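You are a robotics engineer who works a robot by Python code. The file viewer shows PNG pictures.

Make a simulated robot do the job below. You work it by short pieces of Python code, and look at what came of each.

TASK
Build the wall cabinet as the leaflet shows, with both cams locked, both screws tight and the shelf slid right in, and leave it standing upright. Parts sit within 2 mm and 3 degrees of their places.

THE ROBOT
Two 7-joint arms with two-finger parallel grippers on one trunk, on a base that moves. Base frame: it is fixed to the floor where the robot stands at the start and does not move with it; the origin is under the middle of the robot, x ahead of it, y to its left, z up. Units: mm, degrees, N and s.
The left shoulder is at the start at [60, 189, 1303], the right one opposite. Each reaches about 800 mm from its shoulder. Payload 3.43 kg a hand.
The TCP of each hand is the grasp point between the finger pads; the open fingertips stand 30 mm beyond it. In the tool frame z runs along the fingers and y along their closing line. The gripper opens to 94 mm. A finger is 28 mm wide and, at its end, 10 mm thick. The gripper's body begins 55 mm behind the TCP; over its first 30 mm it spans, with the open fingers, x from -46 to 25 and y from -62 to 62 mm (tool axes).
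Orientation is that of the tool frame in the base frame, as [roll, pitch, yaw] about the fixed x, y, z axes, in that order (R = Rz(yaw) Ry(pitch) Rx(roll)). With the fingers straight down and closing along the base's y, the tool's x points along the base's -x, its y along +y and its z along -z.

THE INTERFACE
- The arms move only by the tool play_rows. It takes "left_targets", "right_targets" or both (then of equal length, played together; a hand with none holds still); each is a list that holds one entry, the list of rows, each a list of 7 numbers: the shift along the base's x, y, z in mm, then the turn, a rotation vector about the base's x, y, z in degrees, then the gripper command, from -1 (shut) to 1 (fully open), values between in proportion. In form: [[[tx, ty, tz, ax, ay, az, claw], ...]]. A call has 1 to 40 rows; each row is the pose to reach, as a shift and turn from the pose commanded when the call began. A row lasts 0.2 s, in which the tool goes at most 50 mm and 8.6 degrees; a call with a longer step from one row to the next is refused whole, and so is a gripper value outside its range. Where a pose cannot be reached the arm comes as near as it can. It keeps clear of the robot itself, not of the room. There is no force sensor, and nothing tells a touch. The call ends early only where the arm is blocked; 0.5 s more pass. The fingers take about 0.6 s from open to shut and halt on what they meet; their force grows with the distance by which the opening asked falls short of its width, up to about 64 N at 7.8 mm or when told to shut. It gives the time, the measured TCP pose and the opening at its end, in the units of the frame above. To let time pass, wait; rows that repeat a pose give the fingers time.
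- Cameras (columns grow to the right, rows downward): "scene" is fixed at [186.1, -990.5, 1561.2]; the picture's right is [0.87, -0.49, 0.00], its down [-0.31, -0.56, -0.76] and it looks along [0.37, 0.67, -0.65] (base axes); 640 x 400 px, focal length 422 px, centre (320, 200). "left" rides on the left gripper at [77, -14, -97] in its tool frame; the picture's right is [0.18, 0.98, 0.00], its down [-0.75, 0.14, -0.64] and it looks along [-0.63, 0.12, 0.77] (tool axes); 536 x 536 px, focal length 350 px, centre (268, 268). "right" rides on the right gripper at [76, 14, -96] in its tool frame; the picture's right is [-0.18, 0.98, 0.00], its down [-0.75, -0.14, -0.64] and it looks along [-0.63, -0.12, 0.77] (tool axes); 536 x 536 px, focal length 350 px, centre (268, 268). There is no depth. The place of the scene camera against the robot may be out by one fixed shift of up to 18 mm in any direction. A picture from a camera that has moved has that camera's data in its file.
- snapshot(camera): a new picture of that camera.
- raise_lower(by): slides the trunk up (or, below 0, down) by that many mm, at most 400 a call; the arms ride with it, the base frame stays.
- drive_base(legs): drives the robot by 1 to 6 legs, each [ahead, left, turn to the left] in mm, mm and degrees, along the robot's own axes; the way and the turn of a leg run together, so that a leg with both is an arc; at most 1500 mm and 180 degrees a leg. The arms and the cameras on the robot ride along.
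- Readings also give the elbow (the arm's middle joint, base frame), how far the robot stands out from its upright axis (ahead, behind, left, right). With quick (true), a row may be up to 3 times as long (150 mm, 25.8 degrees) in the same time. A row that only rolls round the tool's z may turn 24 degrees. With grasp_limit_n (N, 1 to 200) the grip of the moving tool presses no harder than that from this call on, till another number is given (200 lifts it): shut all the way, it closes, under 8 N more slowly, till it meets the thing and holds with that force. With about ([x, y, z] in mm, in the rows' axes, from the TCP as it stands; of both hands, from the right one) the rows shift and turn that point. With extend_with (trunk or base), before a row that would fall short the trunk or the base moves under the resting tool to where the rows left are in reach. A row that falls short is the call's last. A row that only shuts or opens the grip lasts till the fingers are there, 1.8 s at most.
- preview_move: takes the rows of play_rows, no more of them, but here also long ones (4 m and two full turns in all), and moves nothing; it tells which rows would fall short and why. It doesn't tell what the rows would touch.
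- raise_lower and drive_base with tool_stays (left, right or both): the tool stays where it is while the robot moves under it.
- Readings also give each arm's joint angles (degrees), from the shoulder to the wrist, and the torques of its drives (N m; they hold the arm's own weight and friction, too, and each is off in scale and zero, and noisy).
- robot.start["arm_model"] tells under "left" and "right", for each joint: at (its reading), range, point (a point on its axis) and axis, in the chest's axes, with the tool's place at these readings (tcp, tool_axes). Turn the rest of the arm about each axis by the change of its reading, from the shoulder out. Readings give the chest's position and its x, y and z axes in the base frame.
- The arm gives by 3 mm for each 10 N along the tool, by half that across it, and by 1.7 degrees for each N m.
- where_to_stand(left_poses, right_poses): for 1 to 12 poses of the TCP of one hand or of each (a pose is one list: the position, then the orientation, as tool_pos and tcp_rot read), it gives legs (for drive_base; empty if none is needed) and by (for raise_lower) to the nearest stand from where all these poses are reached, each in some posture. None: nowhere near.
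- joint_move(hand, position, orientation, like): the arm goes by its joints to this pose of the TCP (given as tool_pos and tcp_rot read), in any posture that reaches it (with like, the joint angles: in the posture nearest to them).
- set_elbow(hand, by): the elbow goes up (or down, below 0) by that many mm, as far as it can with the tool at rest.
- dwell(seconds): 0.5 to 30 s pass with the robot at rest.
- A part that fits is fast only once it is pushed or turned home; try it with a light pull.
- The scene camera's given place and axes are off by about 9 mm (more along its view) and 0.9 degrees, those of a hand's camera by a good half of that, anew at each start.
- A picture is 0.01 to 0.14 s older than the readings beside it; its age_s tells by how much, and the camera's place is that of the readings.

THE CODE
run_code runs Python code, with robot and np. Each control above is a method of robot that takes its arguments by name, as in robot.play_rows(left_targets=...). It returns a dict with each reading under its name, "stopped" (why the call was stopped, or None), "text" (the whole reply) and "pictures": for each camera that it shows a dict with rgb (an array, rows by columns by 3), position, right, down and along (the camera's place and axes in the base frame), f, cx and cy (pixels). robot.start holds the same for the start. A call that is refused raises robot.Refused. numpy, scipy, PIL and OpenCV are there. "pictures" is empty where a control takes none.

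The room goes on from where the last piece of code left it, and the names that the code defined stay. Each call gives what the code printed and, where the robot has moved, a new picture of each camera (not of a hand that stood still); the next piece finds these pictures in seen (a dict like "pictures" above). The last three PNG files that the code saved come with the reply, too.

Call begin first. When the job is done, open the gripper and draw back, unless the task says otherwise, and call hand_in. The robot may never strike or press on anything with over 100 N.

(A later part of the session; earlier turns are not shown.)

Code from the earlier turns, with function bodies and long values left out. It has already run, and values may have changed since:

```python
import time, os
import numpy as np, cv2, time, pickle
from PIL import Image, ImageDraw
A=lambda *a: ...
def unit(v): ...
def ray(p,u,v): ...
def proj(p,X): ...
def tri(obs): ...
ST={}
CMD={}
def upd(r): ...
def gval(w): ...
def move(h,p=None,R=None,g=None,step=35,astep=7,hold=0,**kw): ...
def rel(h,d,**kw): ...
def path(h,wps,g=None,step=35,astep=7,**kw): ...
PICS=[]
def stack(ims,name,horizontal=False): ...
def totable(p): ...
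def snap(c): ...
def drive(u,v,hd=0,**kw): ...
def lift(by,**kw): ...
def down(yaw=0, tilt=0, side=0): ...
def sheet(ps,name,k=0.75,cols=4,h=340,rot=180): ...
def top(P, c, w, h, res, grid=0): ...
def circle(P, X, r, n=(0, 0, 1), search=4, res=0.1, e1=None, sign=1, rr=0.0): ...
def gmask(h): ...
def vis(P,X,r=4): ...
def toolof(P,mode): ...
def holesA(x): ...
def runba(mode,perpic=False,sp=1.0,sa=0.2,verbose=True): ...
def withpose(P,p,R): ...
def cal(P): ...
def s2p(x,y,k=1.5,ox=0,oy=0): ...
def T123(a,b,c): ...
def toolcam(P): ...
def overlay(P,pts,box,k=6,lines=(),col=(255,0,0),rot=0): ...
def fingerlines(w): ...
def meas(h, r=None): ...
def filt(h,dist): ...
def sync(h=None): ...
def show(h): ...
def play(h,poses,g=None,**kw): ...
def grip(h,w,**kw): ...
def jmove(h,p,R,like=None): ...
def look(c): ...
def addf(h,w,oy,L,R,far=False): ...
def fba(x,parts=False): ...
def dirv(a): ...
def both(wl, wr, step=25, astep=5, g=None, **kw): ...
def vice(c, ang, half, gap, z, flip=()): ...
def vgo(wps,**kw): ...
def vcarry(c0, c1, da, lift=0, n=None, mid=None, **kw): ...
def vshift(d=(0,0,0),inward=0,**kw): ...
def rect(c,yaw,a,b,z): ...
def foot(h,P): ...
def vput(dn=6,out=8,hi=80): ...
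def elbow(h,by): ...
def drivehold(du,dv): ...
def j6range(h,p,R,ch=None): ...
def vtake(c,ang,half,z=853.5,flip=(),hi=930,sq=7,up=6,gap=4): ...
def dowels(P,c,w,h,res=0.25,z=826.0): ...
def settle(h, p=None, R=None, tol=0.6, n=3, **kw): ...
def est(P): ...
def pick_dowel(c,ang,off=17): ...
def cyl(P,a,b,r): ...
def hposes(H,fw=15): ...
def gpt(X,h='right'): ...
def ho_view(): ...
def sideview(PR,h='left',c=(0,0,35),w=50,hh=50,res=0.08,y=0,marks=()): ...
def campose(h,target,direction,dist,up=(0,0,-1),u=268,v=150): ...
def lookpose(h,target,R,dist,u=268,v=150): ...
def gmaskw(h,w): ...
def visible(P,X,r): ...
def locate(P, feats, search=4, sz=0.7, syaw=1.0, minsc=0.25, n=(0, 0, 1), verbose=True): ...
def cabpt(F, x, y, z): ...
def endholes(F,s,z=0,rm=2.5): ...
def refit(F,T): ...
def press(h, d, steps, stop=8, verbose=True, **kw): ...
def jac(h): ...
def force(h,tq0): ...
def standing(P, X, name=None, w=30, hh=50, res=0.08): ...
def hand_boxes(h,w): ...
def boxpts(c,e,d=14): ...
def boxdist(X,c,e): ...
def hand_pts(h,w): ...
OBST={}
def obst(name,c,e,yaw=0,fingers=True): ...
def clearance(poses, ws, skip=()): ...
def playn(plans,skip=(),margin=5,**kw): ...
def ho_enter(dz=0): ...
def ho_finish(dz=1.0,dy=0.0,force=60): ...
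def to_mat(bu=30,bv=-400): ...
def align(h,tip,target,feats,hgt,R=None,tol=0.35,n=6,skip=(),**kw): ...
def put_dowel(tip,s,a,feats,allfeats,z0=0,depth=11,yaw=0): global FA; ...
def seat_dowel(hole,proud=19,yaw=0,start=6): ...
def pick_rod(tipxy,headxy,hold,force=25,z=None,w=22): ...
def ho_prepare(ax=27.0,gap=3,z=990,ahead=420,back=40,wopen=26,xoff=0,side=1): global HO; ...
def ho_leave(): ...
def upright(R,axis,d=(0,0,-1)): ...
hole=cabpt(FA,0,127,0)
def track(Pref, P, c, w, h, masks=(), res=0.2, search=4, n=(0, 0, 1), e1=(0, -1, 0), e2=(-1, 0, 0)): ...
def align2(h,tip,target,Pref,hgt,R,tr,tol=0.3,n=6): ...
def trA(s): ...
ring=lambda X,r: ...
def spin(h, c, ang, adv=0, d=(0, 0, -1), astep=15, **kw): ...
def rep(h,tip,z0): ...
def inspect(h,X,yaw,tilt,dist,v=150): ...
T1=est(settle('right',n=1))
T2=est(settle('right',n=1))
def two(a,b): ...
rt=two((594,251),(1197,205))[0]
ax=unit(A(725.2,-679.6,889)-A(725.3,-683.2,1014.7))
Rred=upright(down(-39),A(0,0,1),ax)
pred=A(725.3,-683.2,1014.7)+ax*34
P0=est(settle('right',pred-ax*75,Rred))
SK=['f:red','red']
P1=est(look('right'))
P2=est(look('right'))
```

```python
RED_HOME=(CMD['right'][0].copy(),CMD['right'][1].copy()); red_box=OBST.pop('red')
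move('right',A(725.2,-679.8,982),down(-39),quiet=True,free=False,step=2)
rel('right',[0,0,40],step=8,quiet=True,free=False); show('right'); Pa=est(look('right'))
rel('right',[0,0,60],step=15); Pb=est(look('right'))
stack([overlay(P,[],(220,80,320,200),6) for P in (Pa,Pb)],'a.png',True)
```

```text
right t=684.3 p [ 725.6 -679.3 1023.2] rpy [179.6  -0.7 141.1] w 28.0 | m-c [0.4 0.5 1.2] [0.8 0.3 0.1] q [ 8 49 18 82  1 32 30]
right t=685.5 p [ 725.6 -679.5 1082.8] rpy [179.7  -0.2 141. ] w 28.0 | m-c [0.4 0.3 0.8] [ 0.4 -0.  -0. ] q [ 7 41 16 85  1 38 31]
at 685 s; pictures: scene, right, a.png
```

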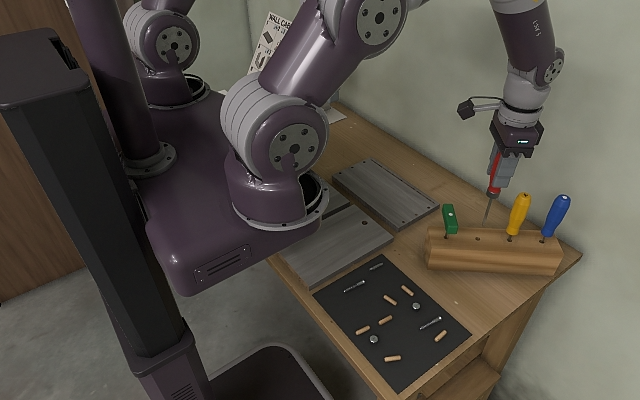

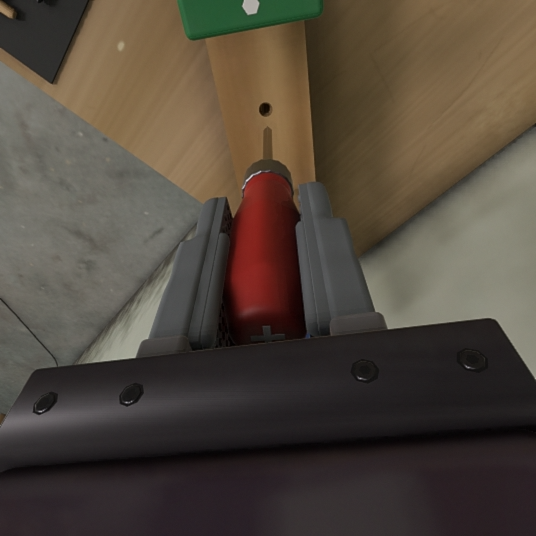

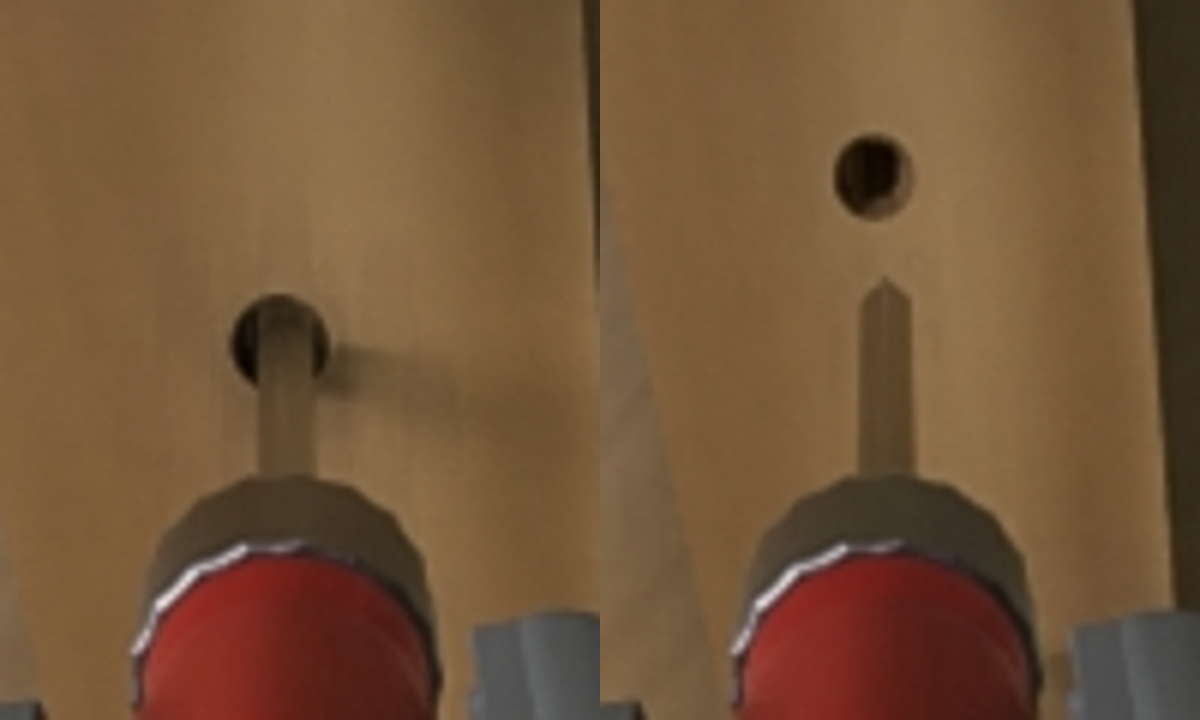

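```python
rel('right',[0,0,60],quiet=True); path('right',[([640,-560,1145],down(-20)),([620,-540,1145],down(0))],quiet=True)
move('left',[620,-150,1120],down(0),quiet=True)
drive(-10,-300,0); lift(-50)
o,d=ray(toolcam(Pb),267.4,126.3); print([ (o+d*((z-o[2])/d[2])).round(2) for z in (140,150,160)])
def holddown(h,X,R,give=6,w=12,skip=()):
    # press the lower corner of the finger ends on the point X
    k=A(14,0,30) if (R@A(1,0,0))[2]<0 else A(-14,0,30)
    if abs((R@A(1,0,0))[2])<0.02: k=A(0,0,30)
    p=A(X)-R@k; move(h,p+A(0,0,70),R,g=gval(w),quiet=True,skip=skip); settle(h,p+A(0,0,6),R,step=15,skip=skip); move(h,p-A(0,0,give),quiet=True,free=False,step=4,tol=15,skip=skip); show(h)
move('left',[430,-60,1000],down(-60,10),quiet=True)
holddown('left',A(435,-120,835.8),down(-90,35),give=6)
bolt=hole+A(0,0,33.8); dtip=o+d*((152-o[2])/d[2])
move('right',bolt+A(0,0,80+152),down(0),quiet=True)
settle('right',bolt+A(0,0,14)-down(0)@dtip,down(0),step=15)
PL=look('left'); PR=est(look('right'))
def crop(P,X,r=30,k=10,pts=(),lines=(),grid=True):
    uv=proj(P,X); box=(int(uv[0])-r,int(uv[1])-r,int(uv[0])+r,int(uv[1])+r); im=overlay(P,pts,box,k,lines); d=ImageDraw.Draw(im)
    if grid:
        for x in range((box[0]//10+1)*10,box[2],10):
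            d.text(((x-box[0])*k-8,0),str(x),fill=(255,255,0))
            for y in range((box[1]//10+1)*10,box[3],10):
                X_,Y_=(x-box[0])*k,(y-box[1])*k; d.line([X_-2,Y_,X_+2,Y_],fill=(0,255,255)); d.line([X_,Y_-2,X_,Y_+2],fill=(0,255,255)); d.text((0,Y_-5),str(y),fill=(255,255,0))
    return im
stack([crop(P,bolt+A(0,0,6),40,9,[bolt,gpt(dtip)]) for P in (PL,PR)],'a.png',True)
```

```text
base [ -12.62 -299.54    0.  ] None stands out [448.0, 255.0, 345.0, 267.0]
chest [  -7.93 -296.69 1259.  ] None
[array([  3.58,   0.32, 140.  ]), array([  0.41,  -0.26, 150.  ]), array([ -2.75,  -0.85, 160.  ])]
left t=701.0 p [ 433.8 -114.5  867.7] rpy [179.9  35.2  90. ] w 12.4 | m-c [-1.2 -0.2  5.3] [-0.2 -0.   0.1] q [  17   67   22   79   59   40 -161]
at 706 s; pictures: scene, right, left, a.png
```

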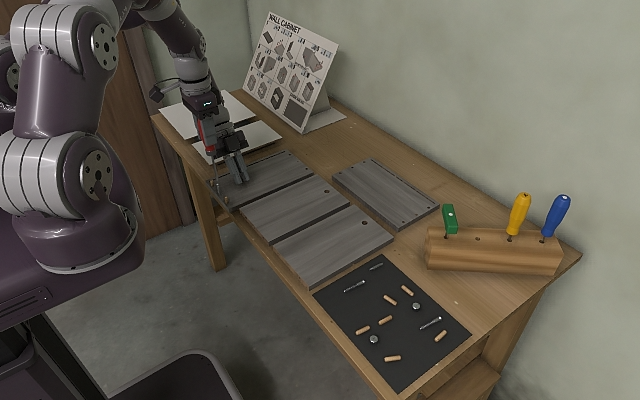

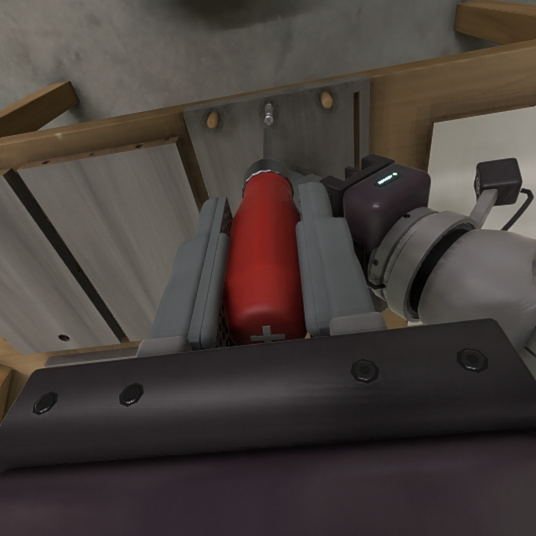

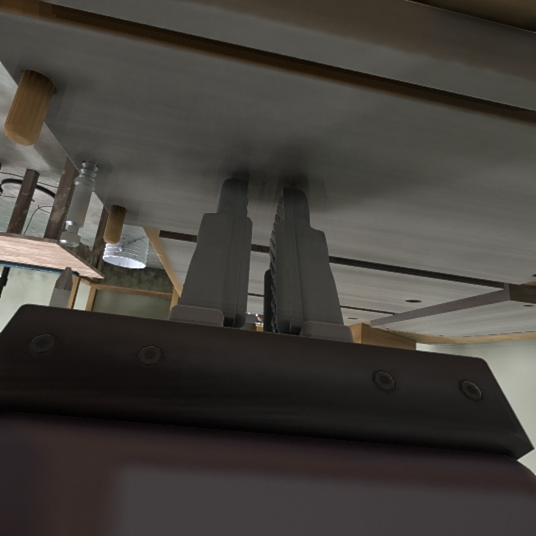

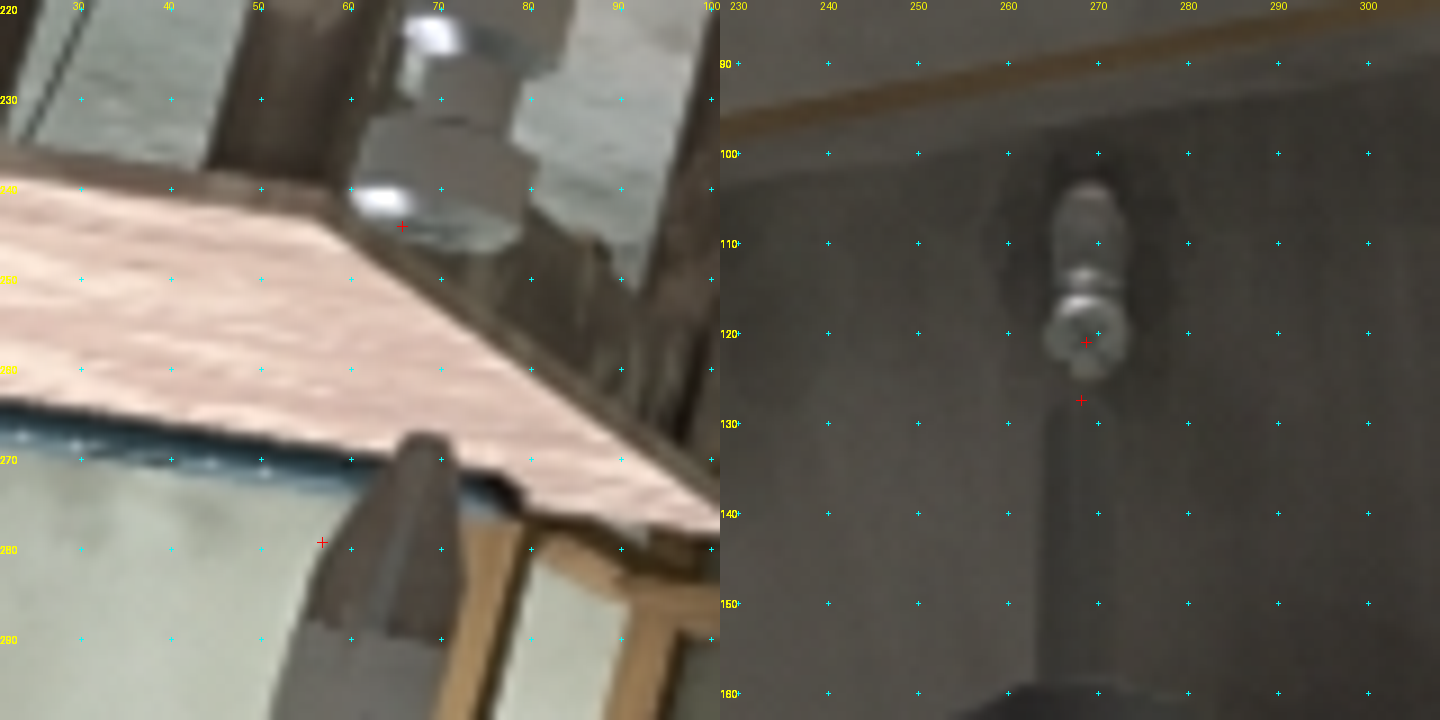

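```python
Xb,rb=tri([(PL,69.5,243.5),(PR,268.6,120.4)]); Xt,rt_=tri([(PL,68.5,267.3),(PR,267.4,126.3)]); print(Xb,rb,Xt,rt_,Xb-Xt)
p,R=PR['est']; dtip=R.T@(Xt-p+ (bolt-Xb)*0); o,d=ray(toolcam(Pb),267.4,126.3); dtip=o+d*((dtip[2]-o[2])/d[2]); print('tip in tool',dtip)
daxis=unit(dtip)
rel('right',Xb-Xt+A(0,0,2.5),quiet=True,free=False,step=3)
PL=look('left'); PR=est(look('right'))
stack([crop(PL,Xb,30,12),crop(PR,Xb,30,12)],'a.png',True)
```

```text
[ 362.19 -130.3   868.76] [[-1.7, -0.9], [-0.3, 0.9]] [ 363.46 -131.42  877.81] [[-2.1, -1.1], [-0.3, 1.2]] [-1.27  1.12 -9.05]
tip in tool [ -2.15  -0.74 158.1 ]
at 707 s; pictures: scene, right, a.png
```

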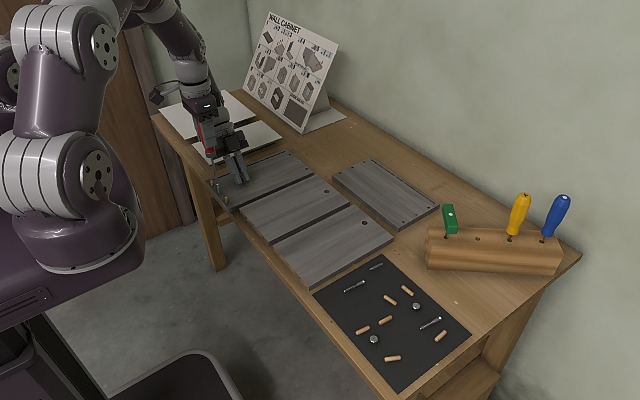

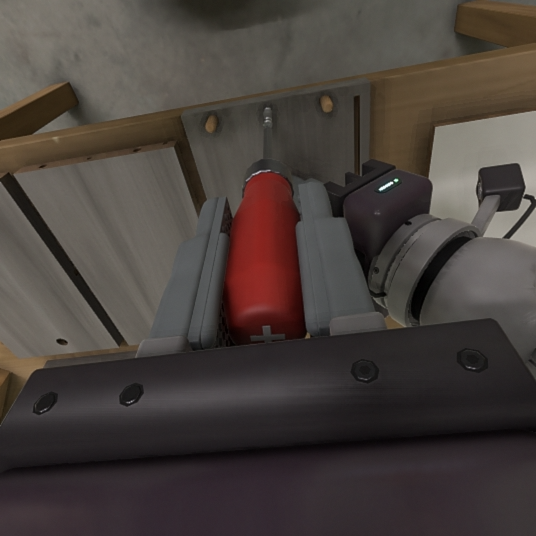

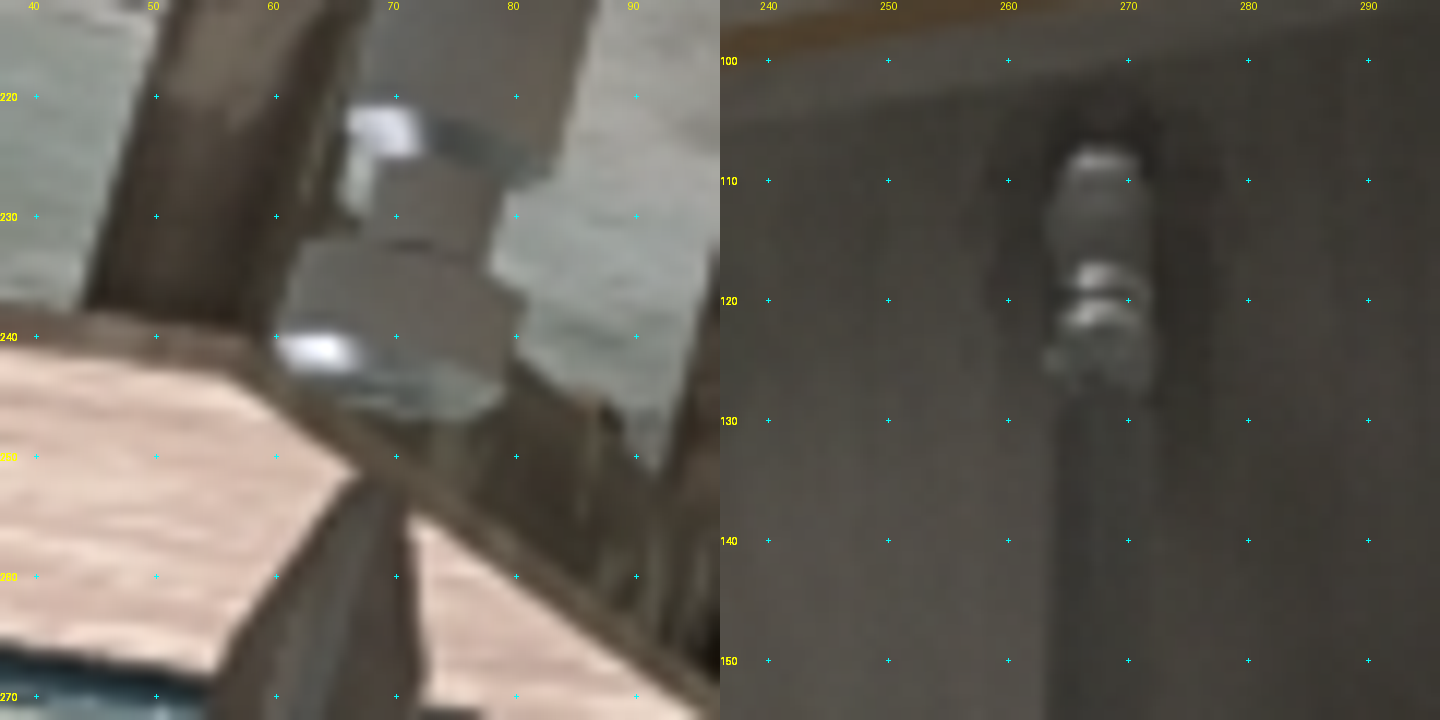

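```python
press('right',(0,0,-1),[2,4,6,8,9],stop=3.5)
cc=CMD['right'][0]+CMD['right'][1]@dtip
ims=[]
def shot(): 
    P=look('left'); ims.append(crop(P,Xb-A(0,0,12),65,3.4,grid=False)); return P
shot(); spin('right',cc,25,astep=5); rep('right',dtip,Xb[2]); shot()
spin('right',cc,-45,astep=5); rep('right',dtip,Xb[2]); shot()
spin('right',cc,-45,astep=5); rep('right',dtip,Xb[2]); shot()
stack(ims,'a.png',True)
```

```text
cmd 2.0 real 3.2 give -1.2 lat [-0.   0.4  0. ] F [-0. -0.  1.]
  cmd 4.0 real 3.4 give 0.6 lat [-0.1  0.3  0. ] F [ 0.  1. -2.]
  cmd 6.0 real 2.9 give 3.1 lat [-0.2  0.4  0. ] F [ 1.  1. -5.]
  cmd 8.0 real 3.2 give 4.8 lat [0.2 0.3 0. ] F [  0.   1. -11.]
  depth 0.9 give [0.6 0.1 5.1] lag -0.3 t7 -0.05 q7 74.3 w 27.1
  depth 3.7 give [ 1.1 -0.4  2.3] lag -0.2 t7 0.06 q7 29.0 w 27.1
  depth 3.6 give [ 0.6 -1.   2.4] lag -0.1 t7 -0.03 q7 -15.9 w 27.1
at 715 s; pictures: scene, right, a.png
```

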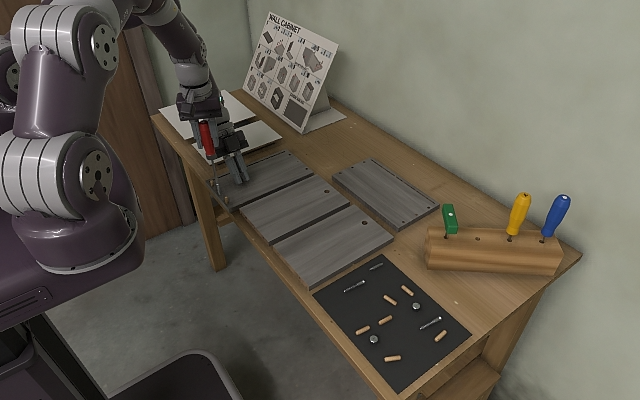

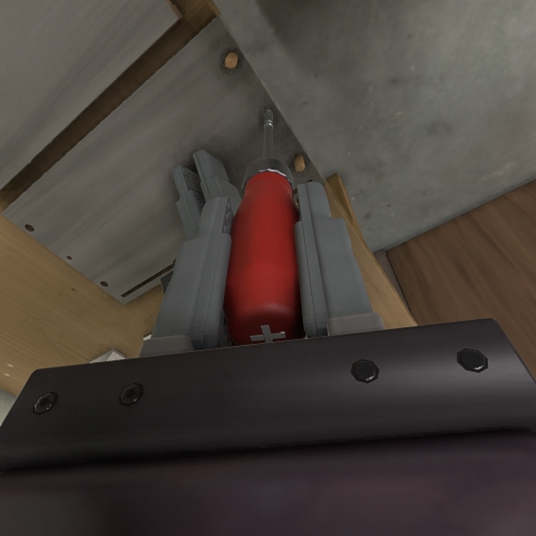

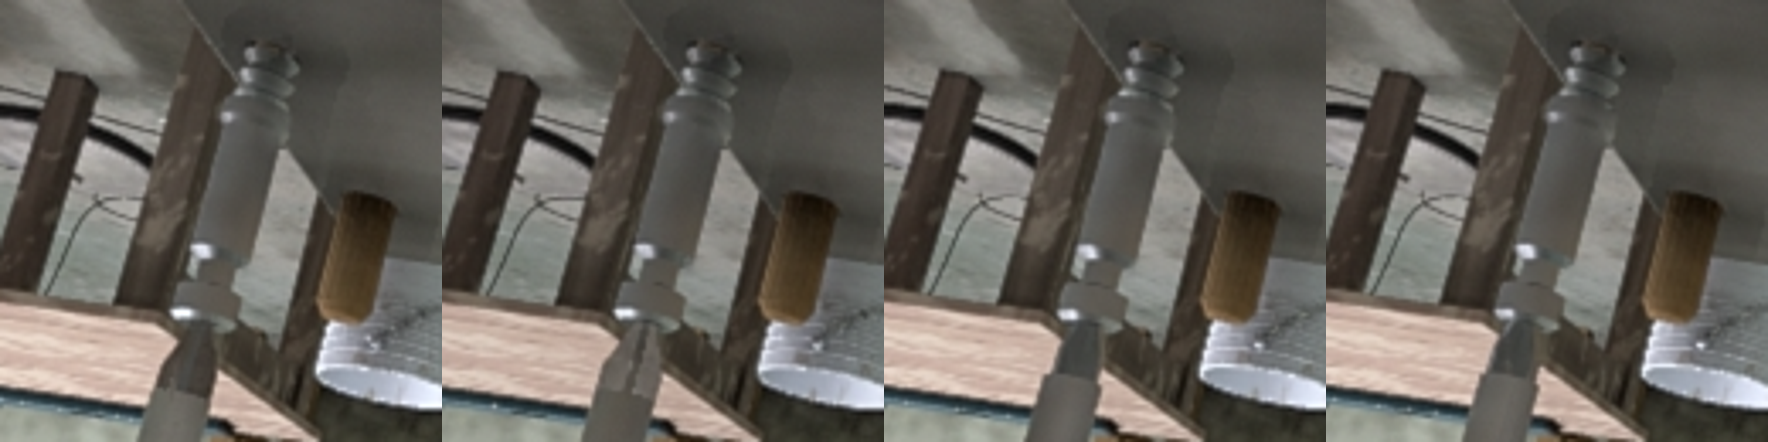

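```python
def yawof(h): x=-CMD[h][1][:,0]; return np.degrees(np.arctan2(x[1],x[0]))
def keep_give(h,g,d=(0,0,-1)):
    d=unit(d); m=toolof(snap(h),'avg')[0]; cur=(CMD[h][0]-m)@d
    if abs(cur-g)>1.0: rel(h,d*(g-cur),quiet=True,free=False,tol=20,step=2)
ims=[]
for k in range(3):
    keep_give('right',5.5)
    spin('right',cc,-(130-yawof('right')),astep=8)
    spin('right',cc,75,adv=0.6,astep=7); rep('right',dtip,Xb[2])
    spin('right',cc,75,adv=0.6,astep=7); rep('right',dtip,Xb[2]); shot()
stack(ims,'a.png',True)
```

```text
depth 3.5 give [0.7 0.4 6.2] lag 0.1 t7 0.07 q7 -6.1 w 27.1
  depth 4.3 give [ 0.1 -0.5  6. ] lag -0.0 t7 0.12 q7 68.8 w 27.1
  depth 4.7 give [ 1.5 -0.3  6.1] lag 0.1 t7 0.1 q7 -6.2 w 27.1
  depth 5.8 give [ 0.5 -1.8  5.6] lag 0.1 t7 0.16 q7 69.0 w 27.1
  depth 6.6 give [0.9 0.2 5.5] lag 0.3 t7 0.16 q7 -6.1 w 27.1
  depth 6.5 give [ 0.5 -1.   6.1] lag 0.3 t7 0.17 q7 68.6 w 27.1
at 741 s; pictures: scene, right, a.png
```

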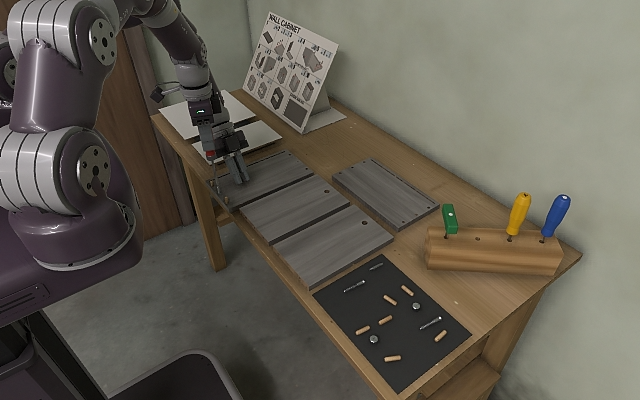

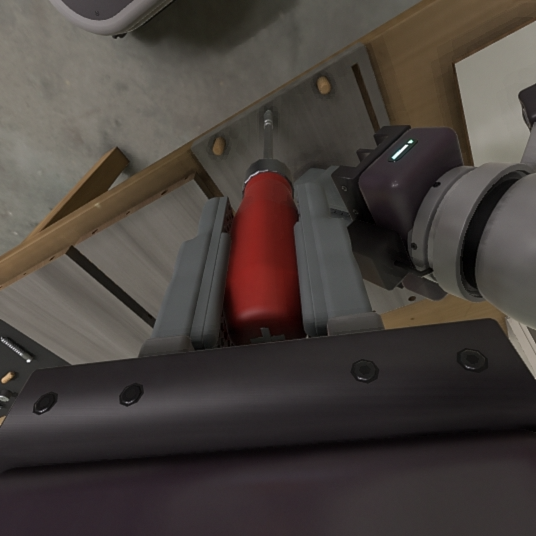

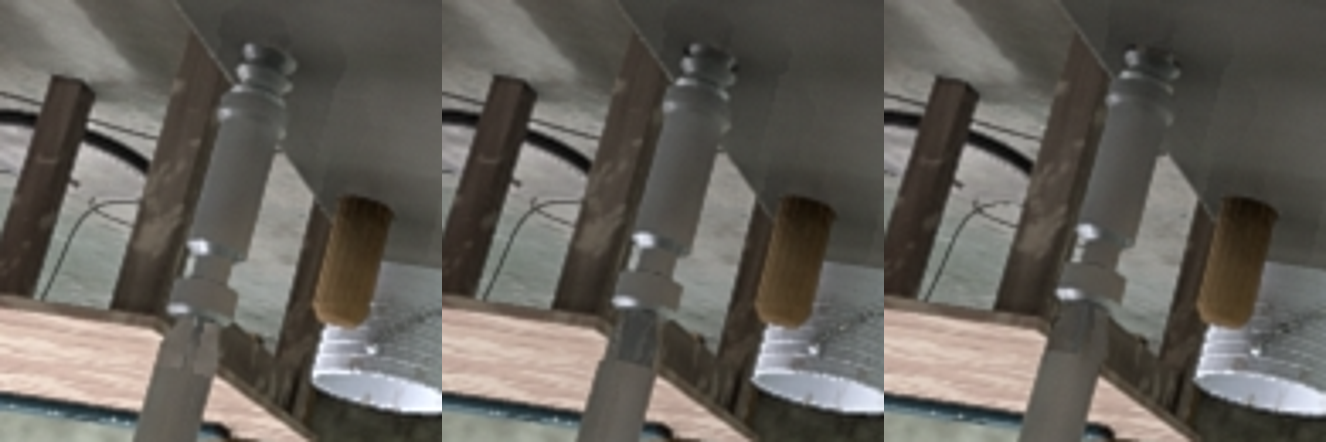

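```python
def stroke(h,cc,d,back,total,inc,pitch,tmax,sign=1,verbose=True):
    if back: spin(h,cc,-back,d=d,astep=8)
    log=[]; a=0
    while a<total-1e-6:
        spin(h,cc,inc,adv=pitch*inc/360,d=d,astep=5); a+=inc
        t=np.mean([ST[h+'_joint torques'][6]]+[upd(robot.snapshot(camera='scene'))[h+'_joint torques'][6] for i in range(2)])*sign
        log.append(round(float(t),2))
        if t>tmax: break
    if verbose: print('  turned',a,'t7',log)
    return a,log
ims=[]
for k in range(5):
    keep_give('right',6)
    a,log=stroke('right',cc,(0,0,-1),130-yawof('right'),150,15,2.5,0.42); rep('right',dtip,Xb[2]); shot()
    if log[-1]>0.42: break
stack(ims,'a.png',True)
```

```text
Traceback (most recent call last):
  File "code82", line 15, in <module>
    a,log=stroke('right',cc,(0,0,-1),130-yawof('right'),150,15,2.5,0.42); rep('right',dtip,Xb[2]); shot()
          ~~~~~~^^^^^^^^^^^^^^^^^^^^^^^^^^^^^^^^^^^^^^^^^^^^^^^^^^^^^^^^
  File "code82", line 7, in stroke
    t=np.mean([ST[h+'_joint torques'][6]]+[upd(robot.snapshot(camera='scene'))[h+'_joint torques'][6] for i in range(2)])*sign
                                           ~~~~~~~~~~~~~~~~~~~~~~~~~~~~~~~~~~~^^^^^^^^^^^^^^^^^^^^
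KeyError: 'right_joint torques'
at 747 s; pictures: scene, right
```

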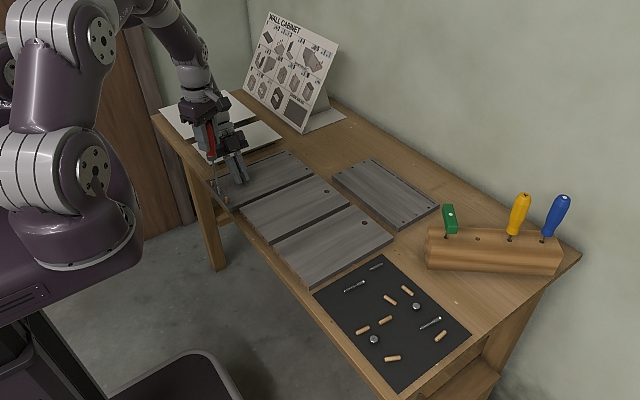

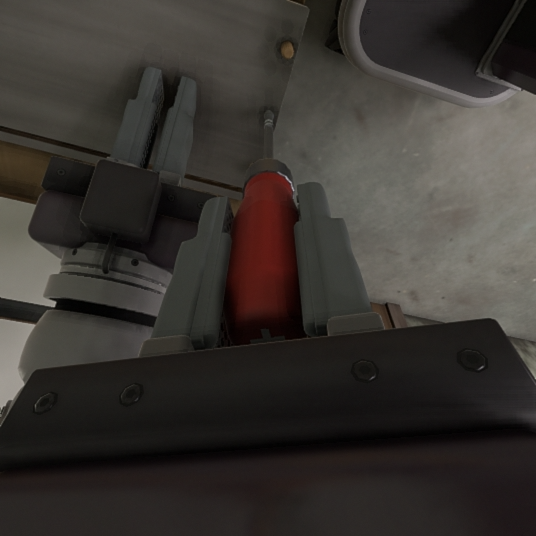

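```python
def stroke(h,cc,d,back,total,inc,pitch,tmax,sign=1,verbose=True):
    if back: spin(h,cc,-back,d=d,astep=8)
    log=[]; a=0
    while a<total-1e-6:
        spin(h,cc,inc,adv=pitch*inc/360,d=d,astep=5); a+=inc
        t=ST[h+'_joint torques'][6]*sign; log.append(round(float(t),2))
        if t>tmax: break
    if verbose: print('  turned',a,'t7',log)
    return a,log
ims=[]
for k in range(5):
    keep_give('right',6)
    a,log=stroke('right',cc,(0,0,-1),130-yawof('right'),150,15,2.5,0.45); rep('right',dtip,Xb[2]); shot()
    if log[-1]>0.45: break
stack(ims,'a.png',True)
```

```text
turned 150 t7 [0.18, 0.12, 0.18, 0.16, 0.17, 0.14, 0.14, 0.19, 0.19, 0.14]
  depth 8.2 give [ 0.2 -1.2  5.6] lag 0.3 t7 0.14 q7 68.9 w 27.1
  turned 150 t7 [0.16, 0.22, 0.18, 0.21, 0.23, 0.13, 0.24, 0.16, 0.11, 0.19]
  depth 10.6 give [ 1.4 -0.4  4.2] lag 0.4 t7 0.19 q7 69.2 w 27.1
  turned 150 t7 [0.22, 0.25, 0.04, 0.13, 0.18, 0.12, 0.23, 0.12, 0.27, 0.21]
  depth 12.0 give [ 1.1 -0.7  5.7] lag 0.3 t7 0.21 q7 68.7 w 27.1
  turned 150 t7 [0.28, 0.14, 0.27, 0.28, 0.23, 0.27, 0.06, 0.21, 0.1, 0.32]
  depth 13.4 give [ 1.2 -1.   5.4] lag 0.5 t7 0.32 q7 68.3 w 27.1
  turned 135 t7 [0.32, 0.32, 0.35, 0.24, 0.14, 0.3, 0.29, 0.27, 0.52]
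  depth 14.7 give [ 1.6 -0.9  5. ] lag 0.9 t7 0.52 q7 53.1 w 27.1
at 816 s; pictures: scene, right
```

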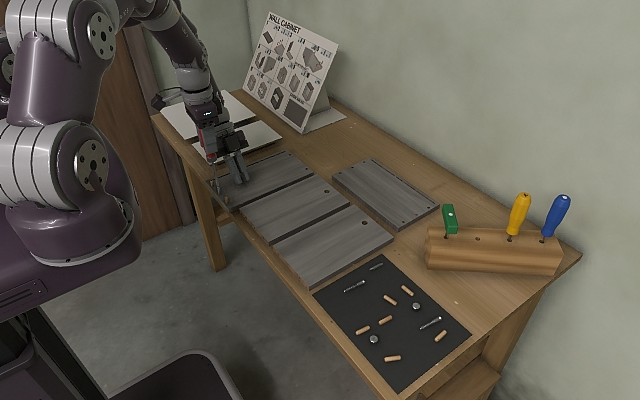

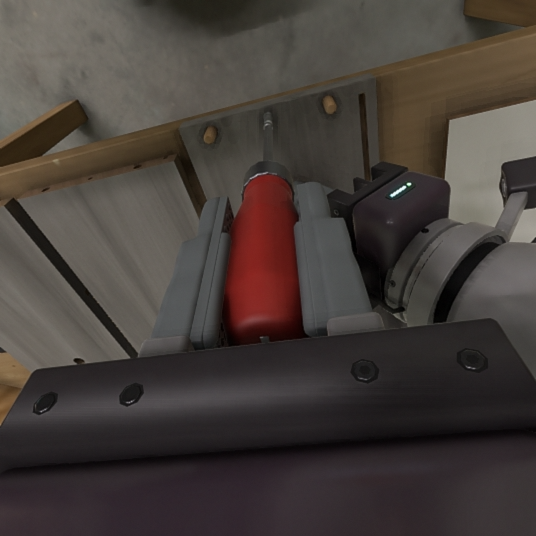

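```python
keep_give('right',8)
a,log=stroke('right',cc,(0,0,-1),0,15,3,2.5,0.66); rep('right',dtip,Xb[2]); shot()
stack(ims[-5:],'b.png',True)
```

```text
turned 3 t7 [0.73]
  depth 15.8 give [ 1.  -0.2  6.7] lag 1.1 t7 0.73 q7 56.6 w 27.1
at 817 s; pictures: scene
```

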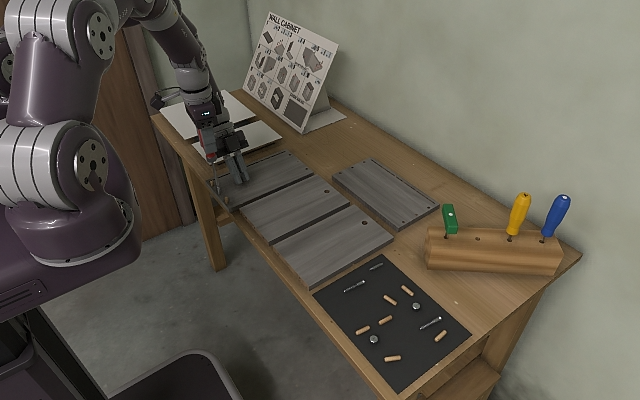

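View /workdir/runs/start0/b.png

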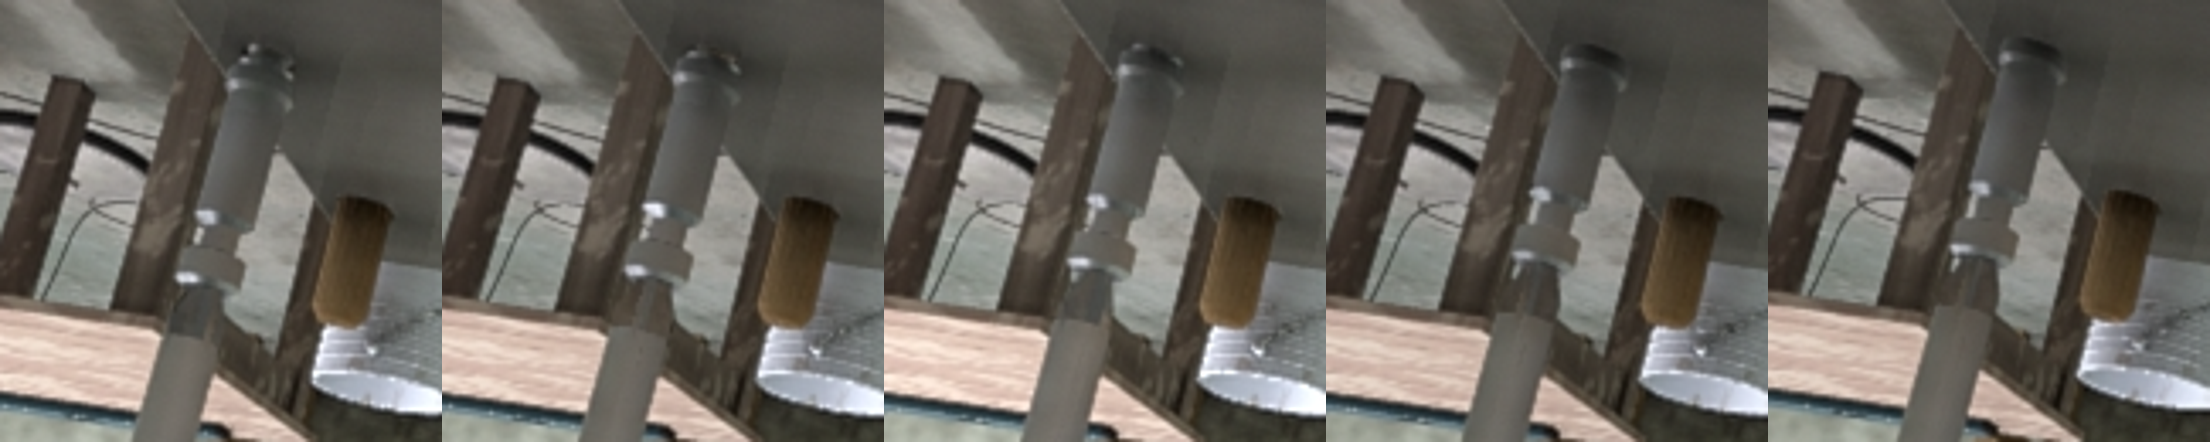

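```python
print(os.getcwd(),[(f,os.path.getsize(f),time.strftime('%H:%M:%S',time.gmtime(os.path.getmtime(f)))) for f in os.listdir('.') if os.path.isfile(f)],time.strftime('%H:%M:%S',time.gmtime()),len(ims),[i.size for i in ims],len(PICS))
```

```text
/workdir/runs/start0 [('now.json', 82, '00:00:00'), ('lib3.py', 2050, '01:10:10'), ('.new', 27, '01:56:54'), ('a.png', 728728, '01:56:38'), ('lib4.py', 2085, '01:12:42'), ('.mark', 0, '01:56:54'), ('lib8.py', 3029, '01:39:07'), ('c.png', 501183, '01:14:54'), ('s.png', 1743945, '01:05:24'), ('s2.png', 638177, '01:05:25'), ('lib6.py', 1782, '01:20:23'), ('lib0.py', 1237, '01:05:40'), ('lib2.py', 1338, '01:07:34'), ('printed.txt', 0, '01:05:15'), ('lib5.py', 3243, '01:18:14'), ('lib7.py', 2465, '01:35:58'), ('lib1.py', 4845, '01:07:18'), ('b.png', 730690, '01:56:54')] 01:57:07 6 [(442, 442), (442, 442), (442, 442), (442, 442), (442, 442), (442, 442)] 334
at 817 s; pictures: none, as the robot has not moved
```

```python
def stack(ims,name,horizontal=False):
    ims=[Image.fromarray(i) if isinstance(i,np.ndarray) else i for i in ims]
    if horizontal:
        W=Image.new('RGB',(sum(i.width for i in ims),max(i.height for i in ims))); x=0
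        for i in ims: W.paste(i,(x,0)); x+=i.width
    else:
        W=Image.new('RGB',(max(i.width for i in ims),sum(i.height for i in ims))); y=0
        for i in ims: W.paste(i,(0,y)); y+=i.height
    k=min(1,1900/max(W.size))
    if k<1: W=W.resize((int(W.width*k),int(W.height*k)),Image.LANCZOS)
    W.save(name)
spin('right',cc,-5,astep=5); rel('right',[0,0,16],step=4,quiet=True,free=False,tol=15); rel('right',[0,0,60],quiet=True)
move('right',[410,-470,1145],down(0),quiet=True)
rel('left',[0,0,12],step=4,quiet=True,free=False); rel('left',[0,20,70],quiet=True); move('left',[400,-110,1060],down(-40),quiet=True); move('left',None,down(0),g=1,quiet=True)
lift(45); drive(230,-430,0)
RH=A(725.2,-679.6,889)
move('right',[700,-640,1160],down(-39),quiet=True)
dtip=A(-1,-0.5,153)
P=est(settle('right',RH+A(0,0,20)-down(-39)@dtip,down(-39),step=20))
Y=circle(P,RH,5,search=6); print(Y)
stack([crop(P,RH+A(0,0,8),35,10,[Y[0],gpt(dtip)])],'a.png')
```

```text
chest [  -8.86 -296.88 1319.2 ] None
base [ 237.65 -428.56    0.  ] None stands out [470.0, 261.0, 254.0, 257.0]
(array([ 725.35, -680.35,  889.  ]), 0.8888933062553406, 5)
at 839 s; pictures: scene, right, left, a.png
```

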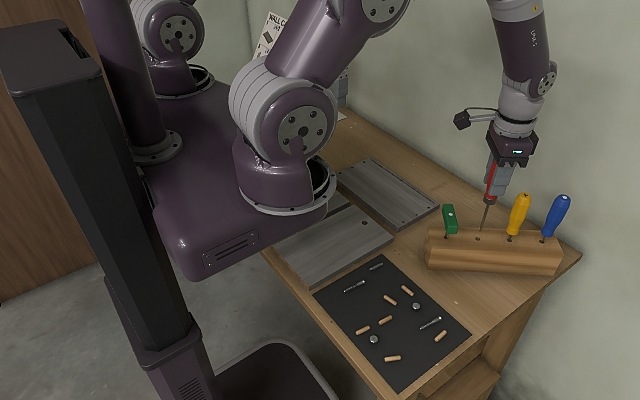

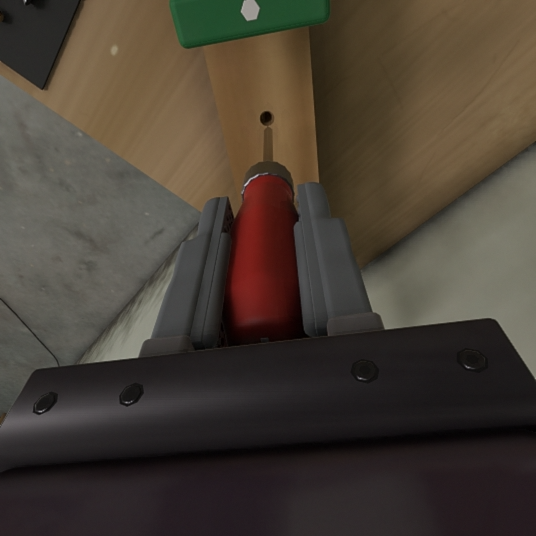

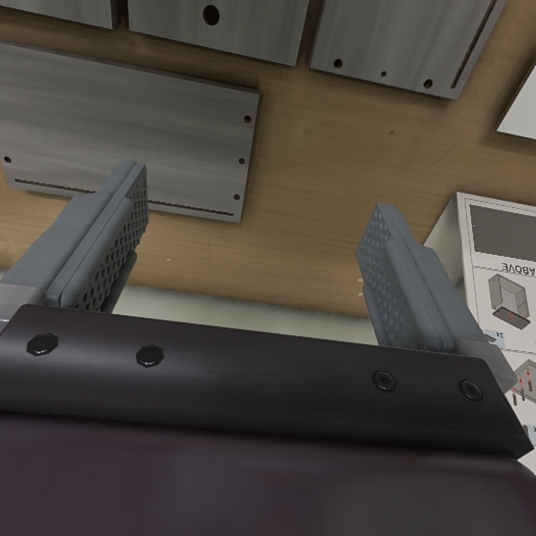

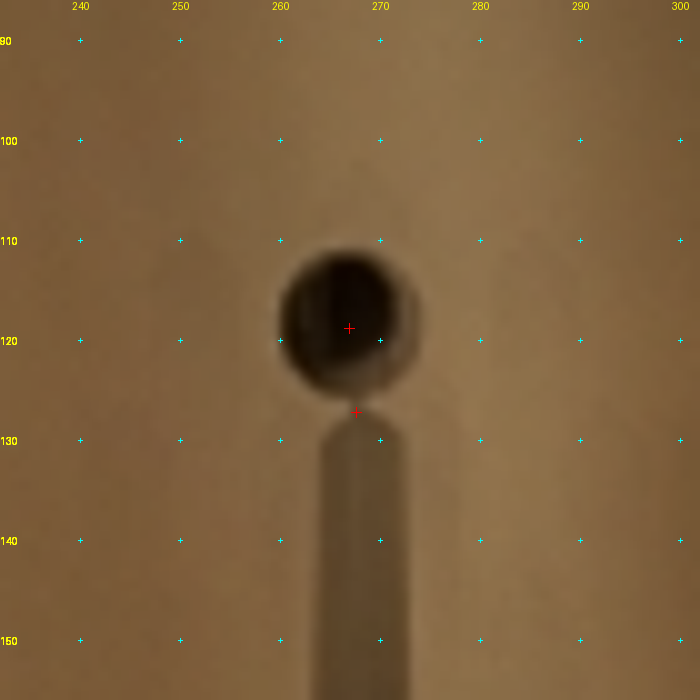

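```python
rel('right',A(0,-0.5,-30),step=10,quiet=True,free=False); rel('right',[0,0,-45],step=12,quiet=True,free=False); show('right')
press('right',(0,0,-1),[4,8,10,12,14,16],stop=2)
rel('right',[0,0,2],quiet=True,free=False); grip('right',56); rel('right',[0,0,110],quiet=True); OBST['red']=red_box
P=est(look('right')); stack([overlay(P,[A(725.3,-683.2,1014.7)],(160,60,380,300),3)],'a.png')
```

```text
right t=841.5 p [ 723.1 -680.6  986.2] rpy [-179.9    0.2  140.8] w 26.7 | m-c [-1.7 -1.6 -0.7] [-0.1 -0.  -0.1] q [ 8 48 31 75  0 26 31]
  cmd 4.0 real 4.9 give -0.9 lat [-0.4  0.4  0. ] F [ 1. -1. -2.]
  cmd 8.0 real 8.1 give -0.1 lat [0.7 0.7 0. ] F [ 1.  0. -2.]
  cmd 10.0 real 9.6 give 0.4 lat [0.7 0.9 0. ] F [ 2.  0. -3.]
  cmd 12.0 real 10.0 give 2.0 lat [0.1 1.4 0. ] F [ 3.  0. -8.]
at 847 s; pictures: scene, right, a.png
```

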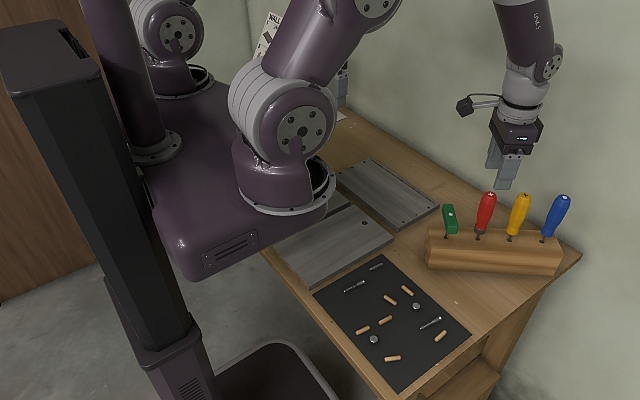

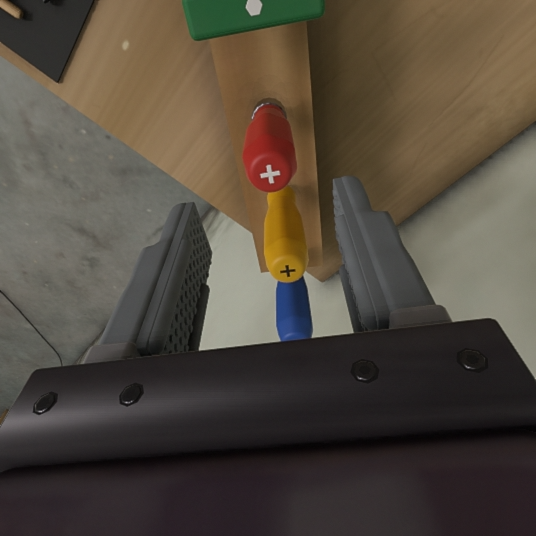

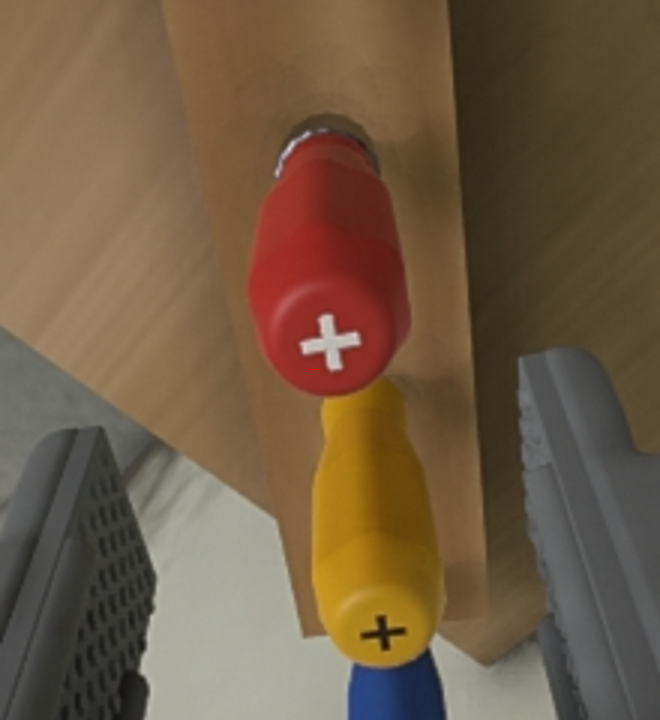

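```python
path('right',[([640,-540,1090],down(-10)),([640,-456,1000],down(0))],g=1,quiet=True)
drive(130,-270,0); lift(-110); move('left',[480,-60,1000],quiet=True)
obst('B',(730,-380,828),(75,135,8))
move('right',[620,-456,930],quiet=True); P=est(settle('right',n=1)); i1=top(P,A(630,-456,835.8),200,120,0.25,10)
stack([i1],'a.png')
```

```text
base [ 130.84 -272.36   -0.1 ] None stands out [457.0, 261.0, 256.0, 274.0]
chest [ 128.68 -269.47 1208.9 ] None
at 856 s; pictures: scene, right, left, a.png
```

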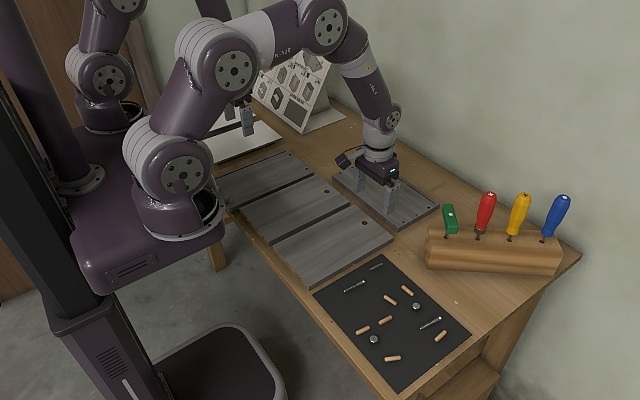

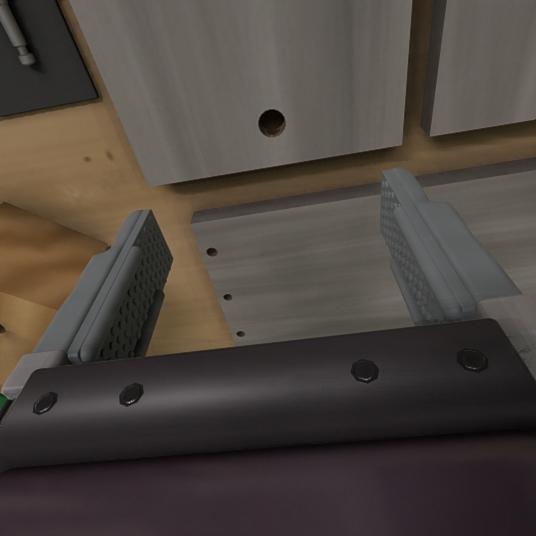

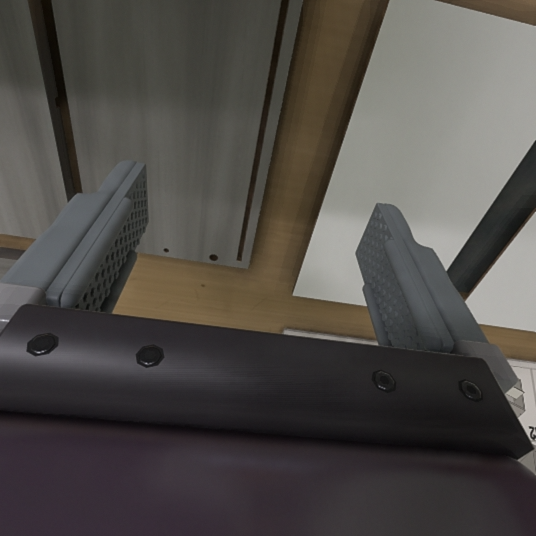

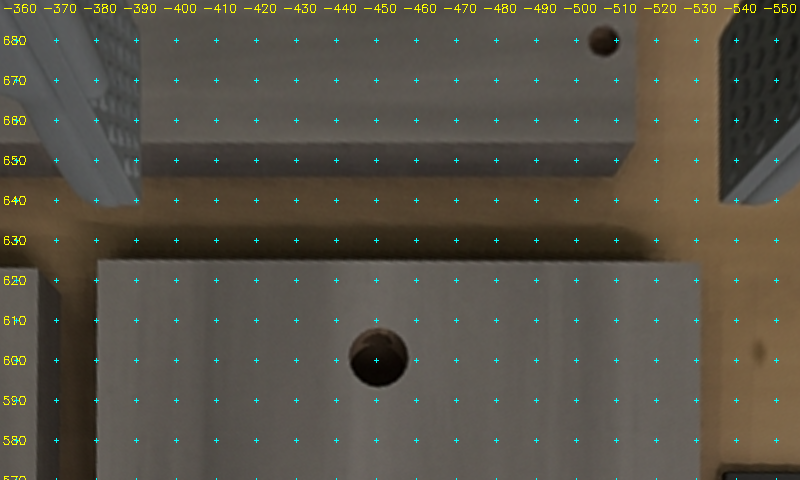

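```python
move('right',[560,-456,900],quiet=True); settle('right',[560,-456,870],step=12); move('right',[560,-456,861],step=4,free=False,tol=9,quiet=True)
rel('right',[-36,0,0],step=6,free=False,tol=12,quiet=True); rel('right',[2,0,10],step=5,free=False,quiet=True); rel('right',[0,0,25],quiet=True)
move('right',[622,-456,896],quiet=True); P=est(settle('right',n=1)); i1=top(P,A(610,-456,835.8),200,80,0.25,10)
stack([i1],'a.png')
```

```text
at 865 s; pictures: scene, right, a.png
```

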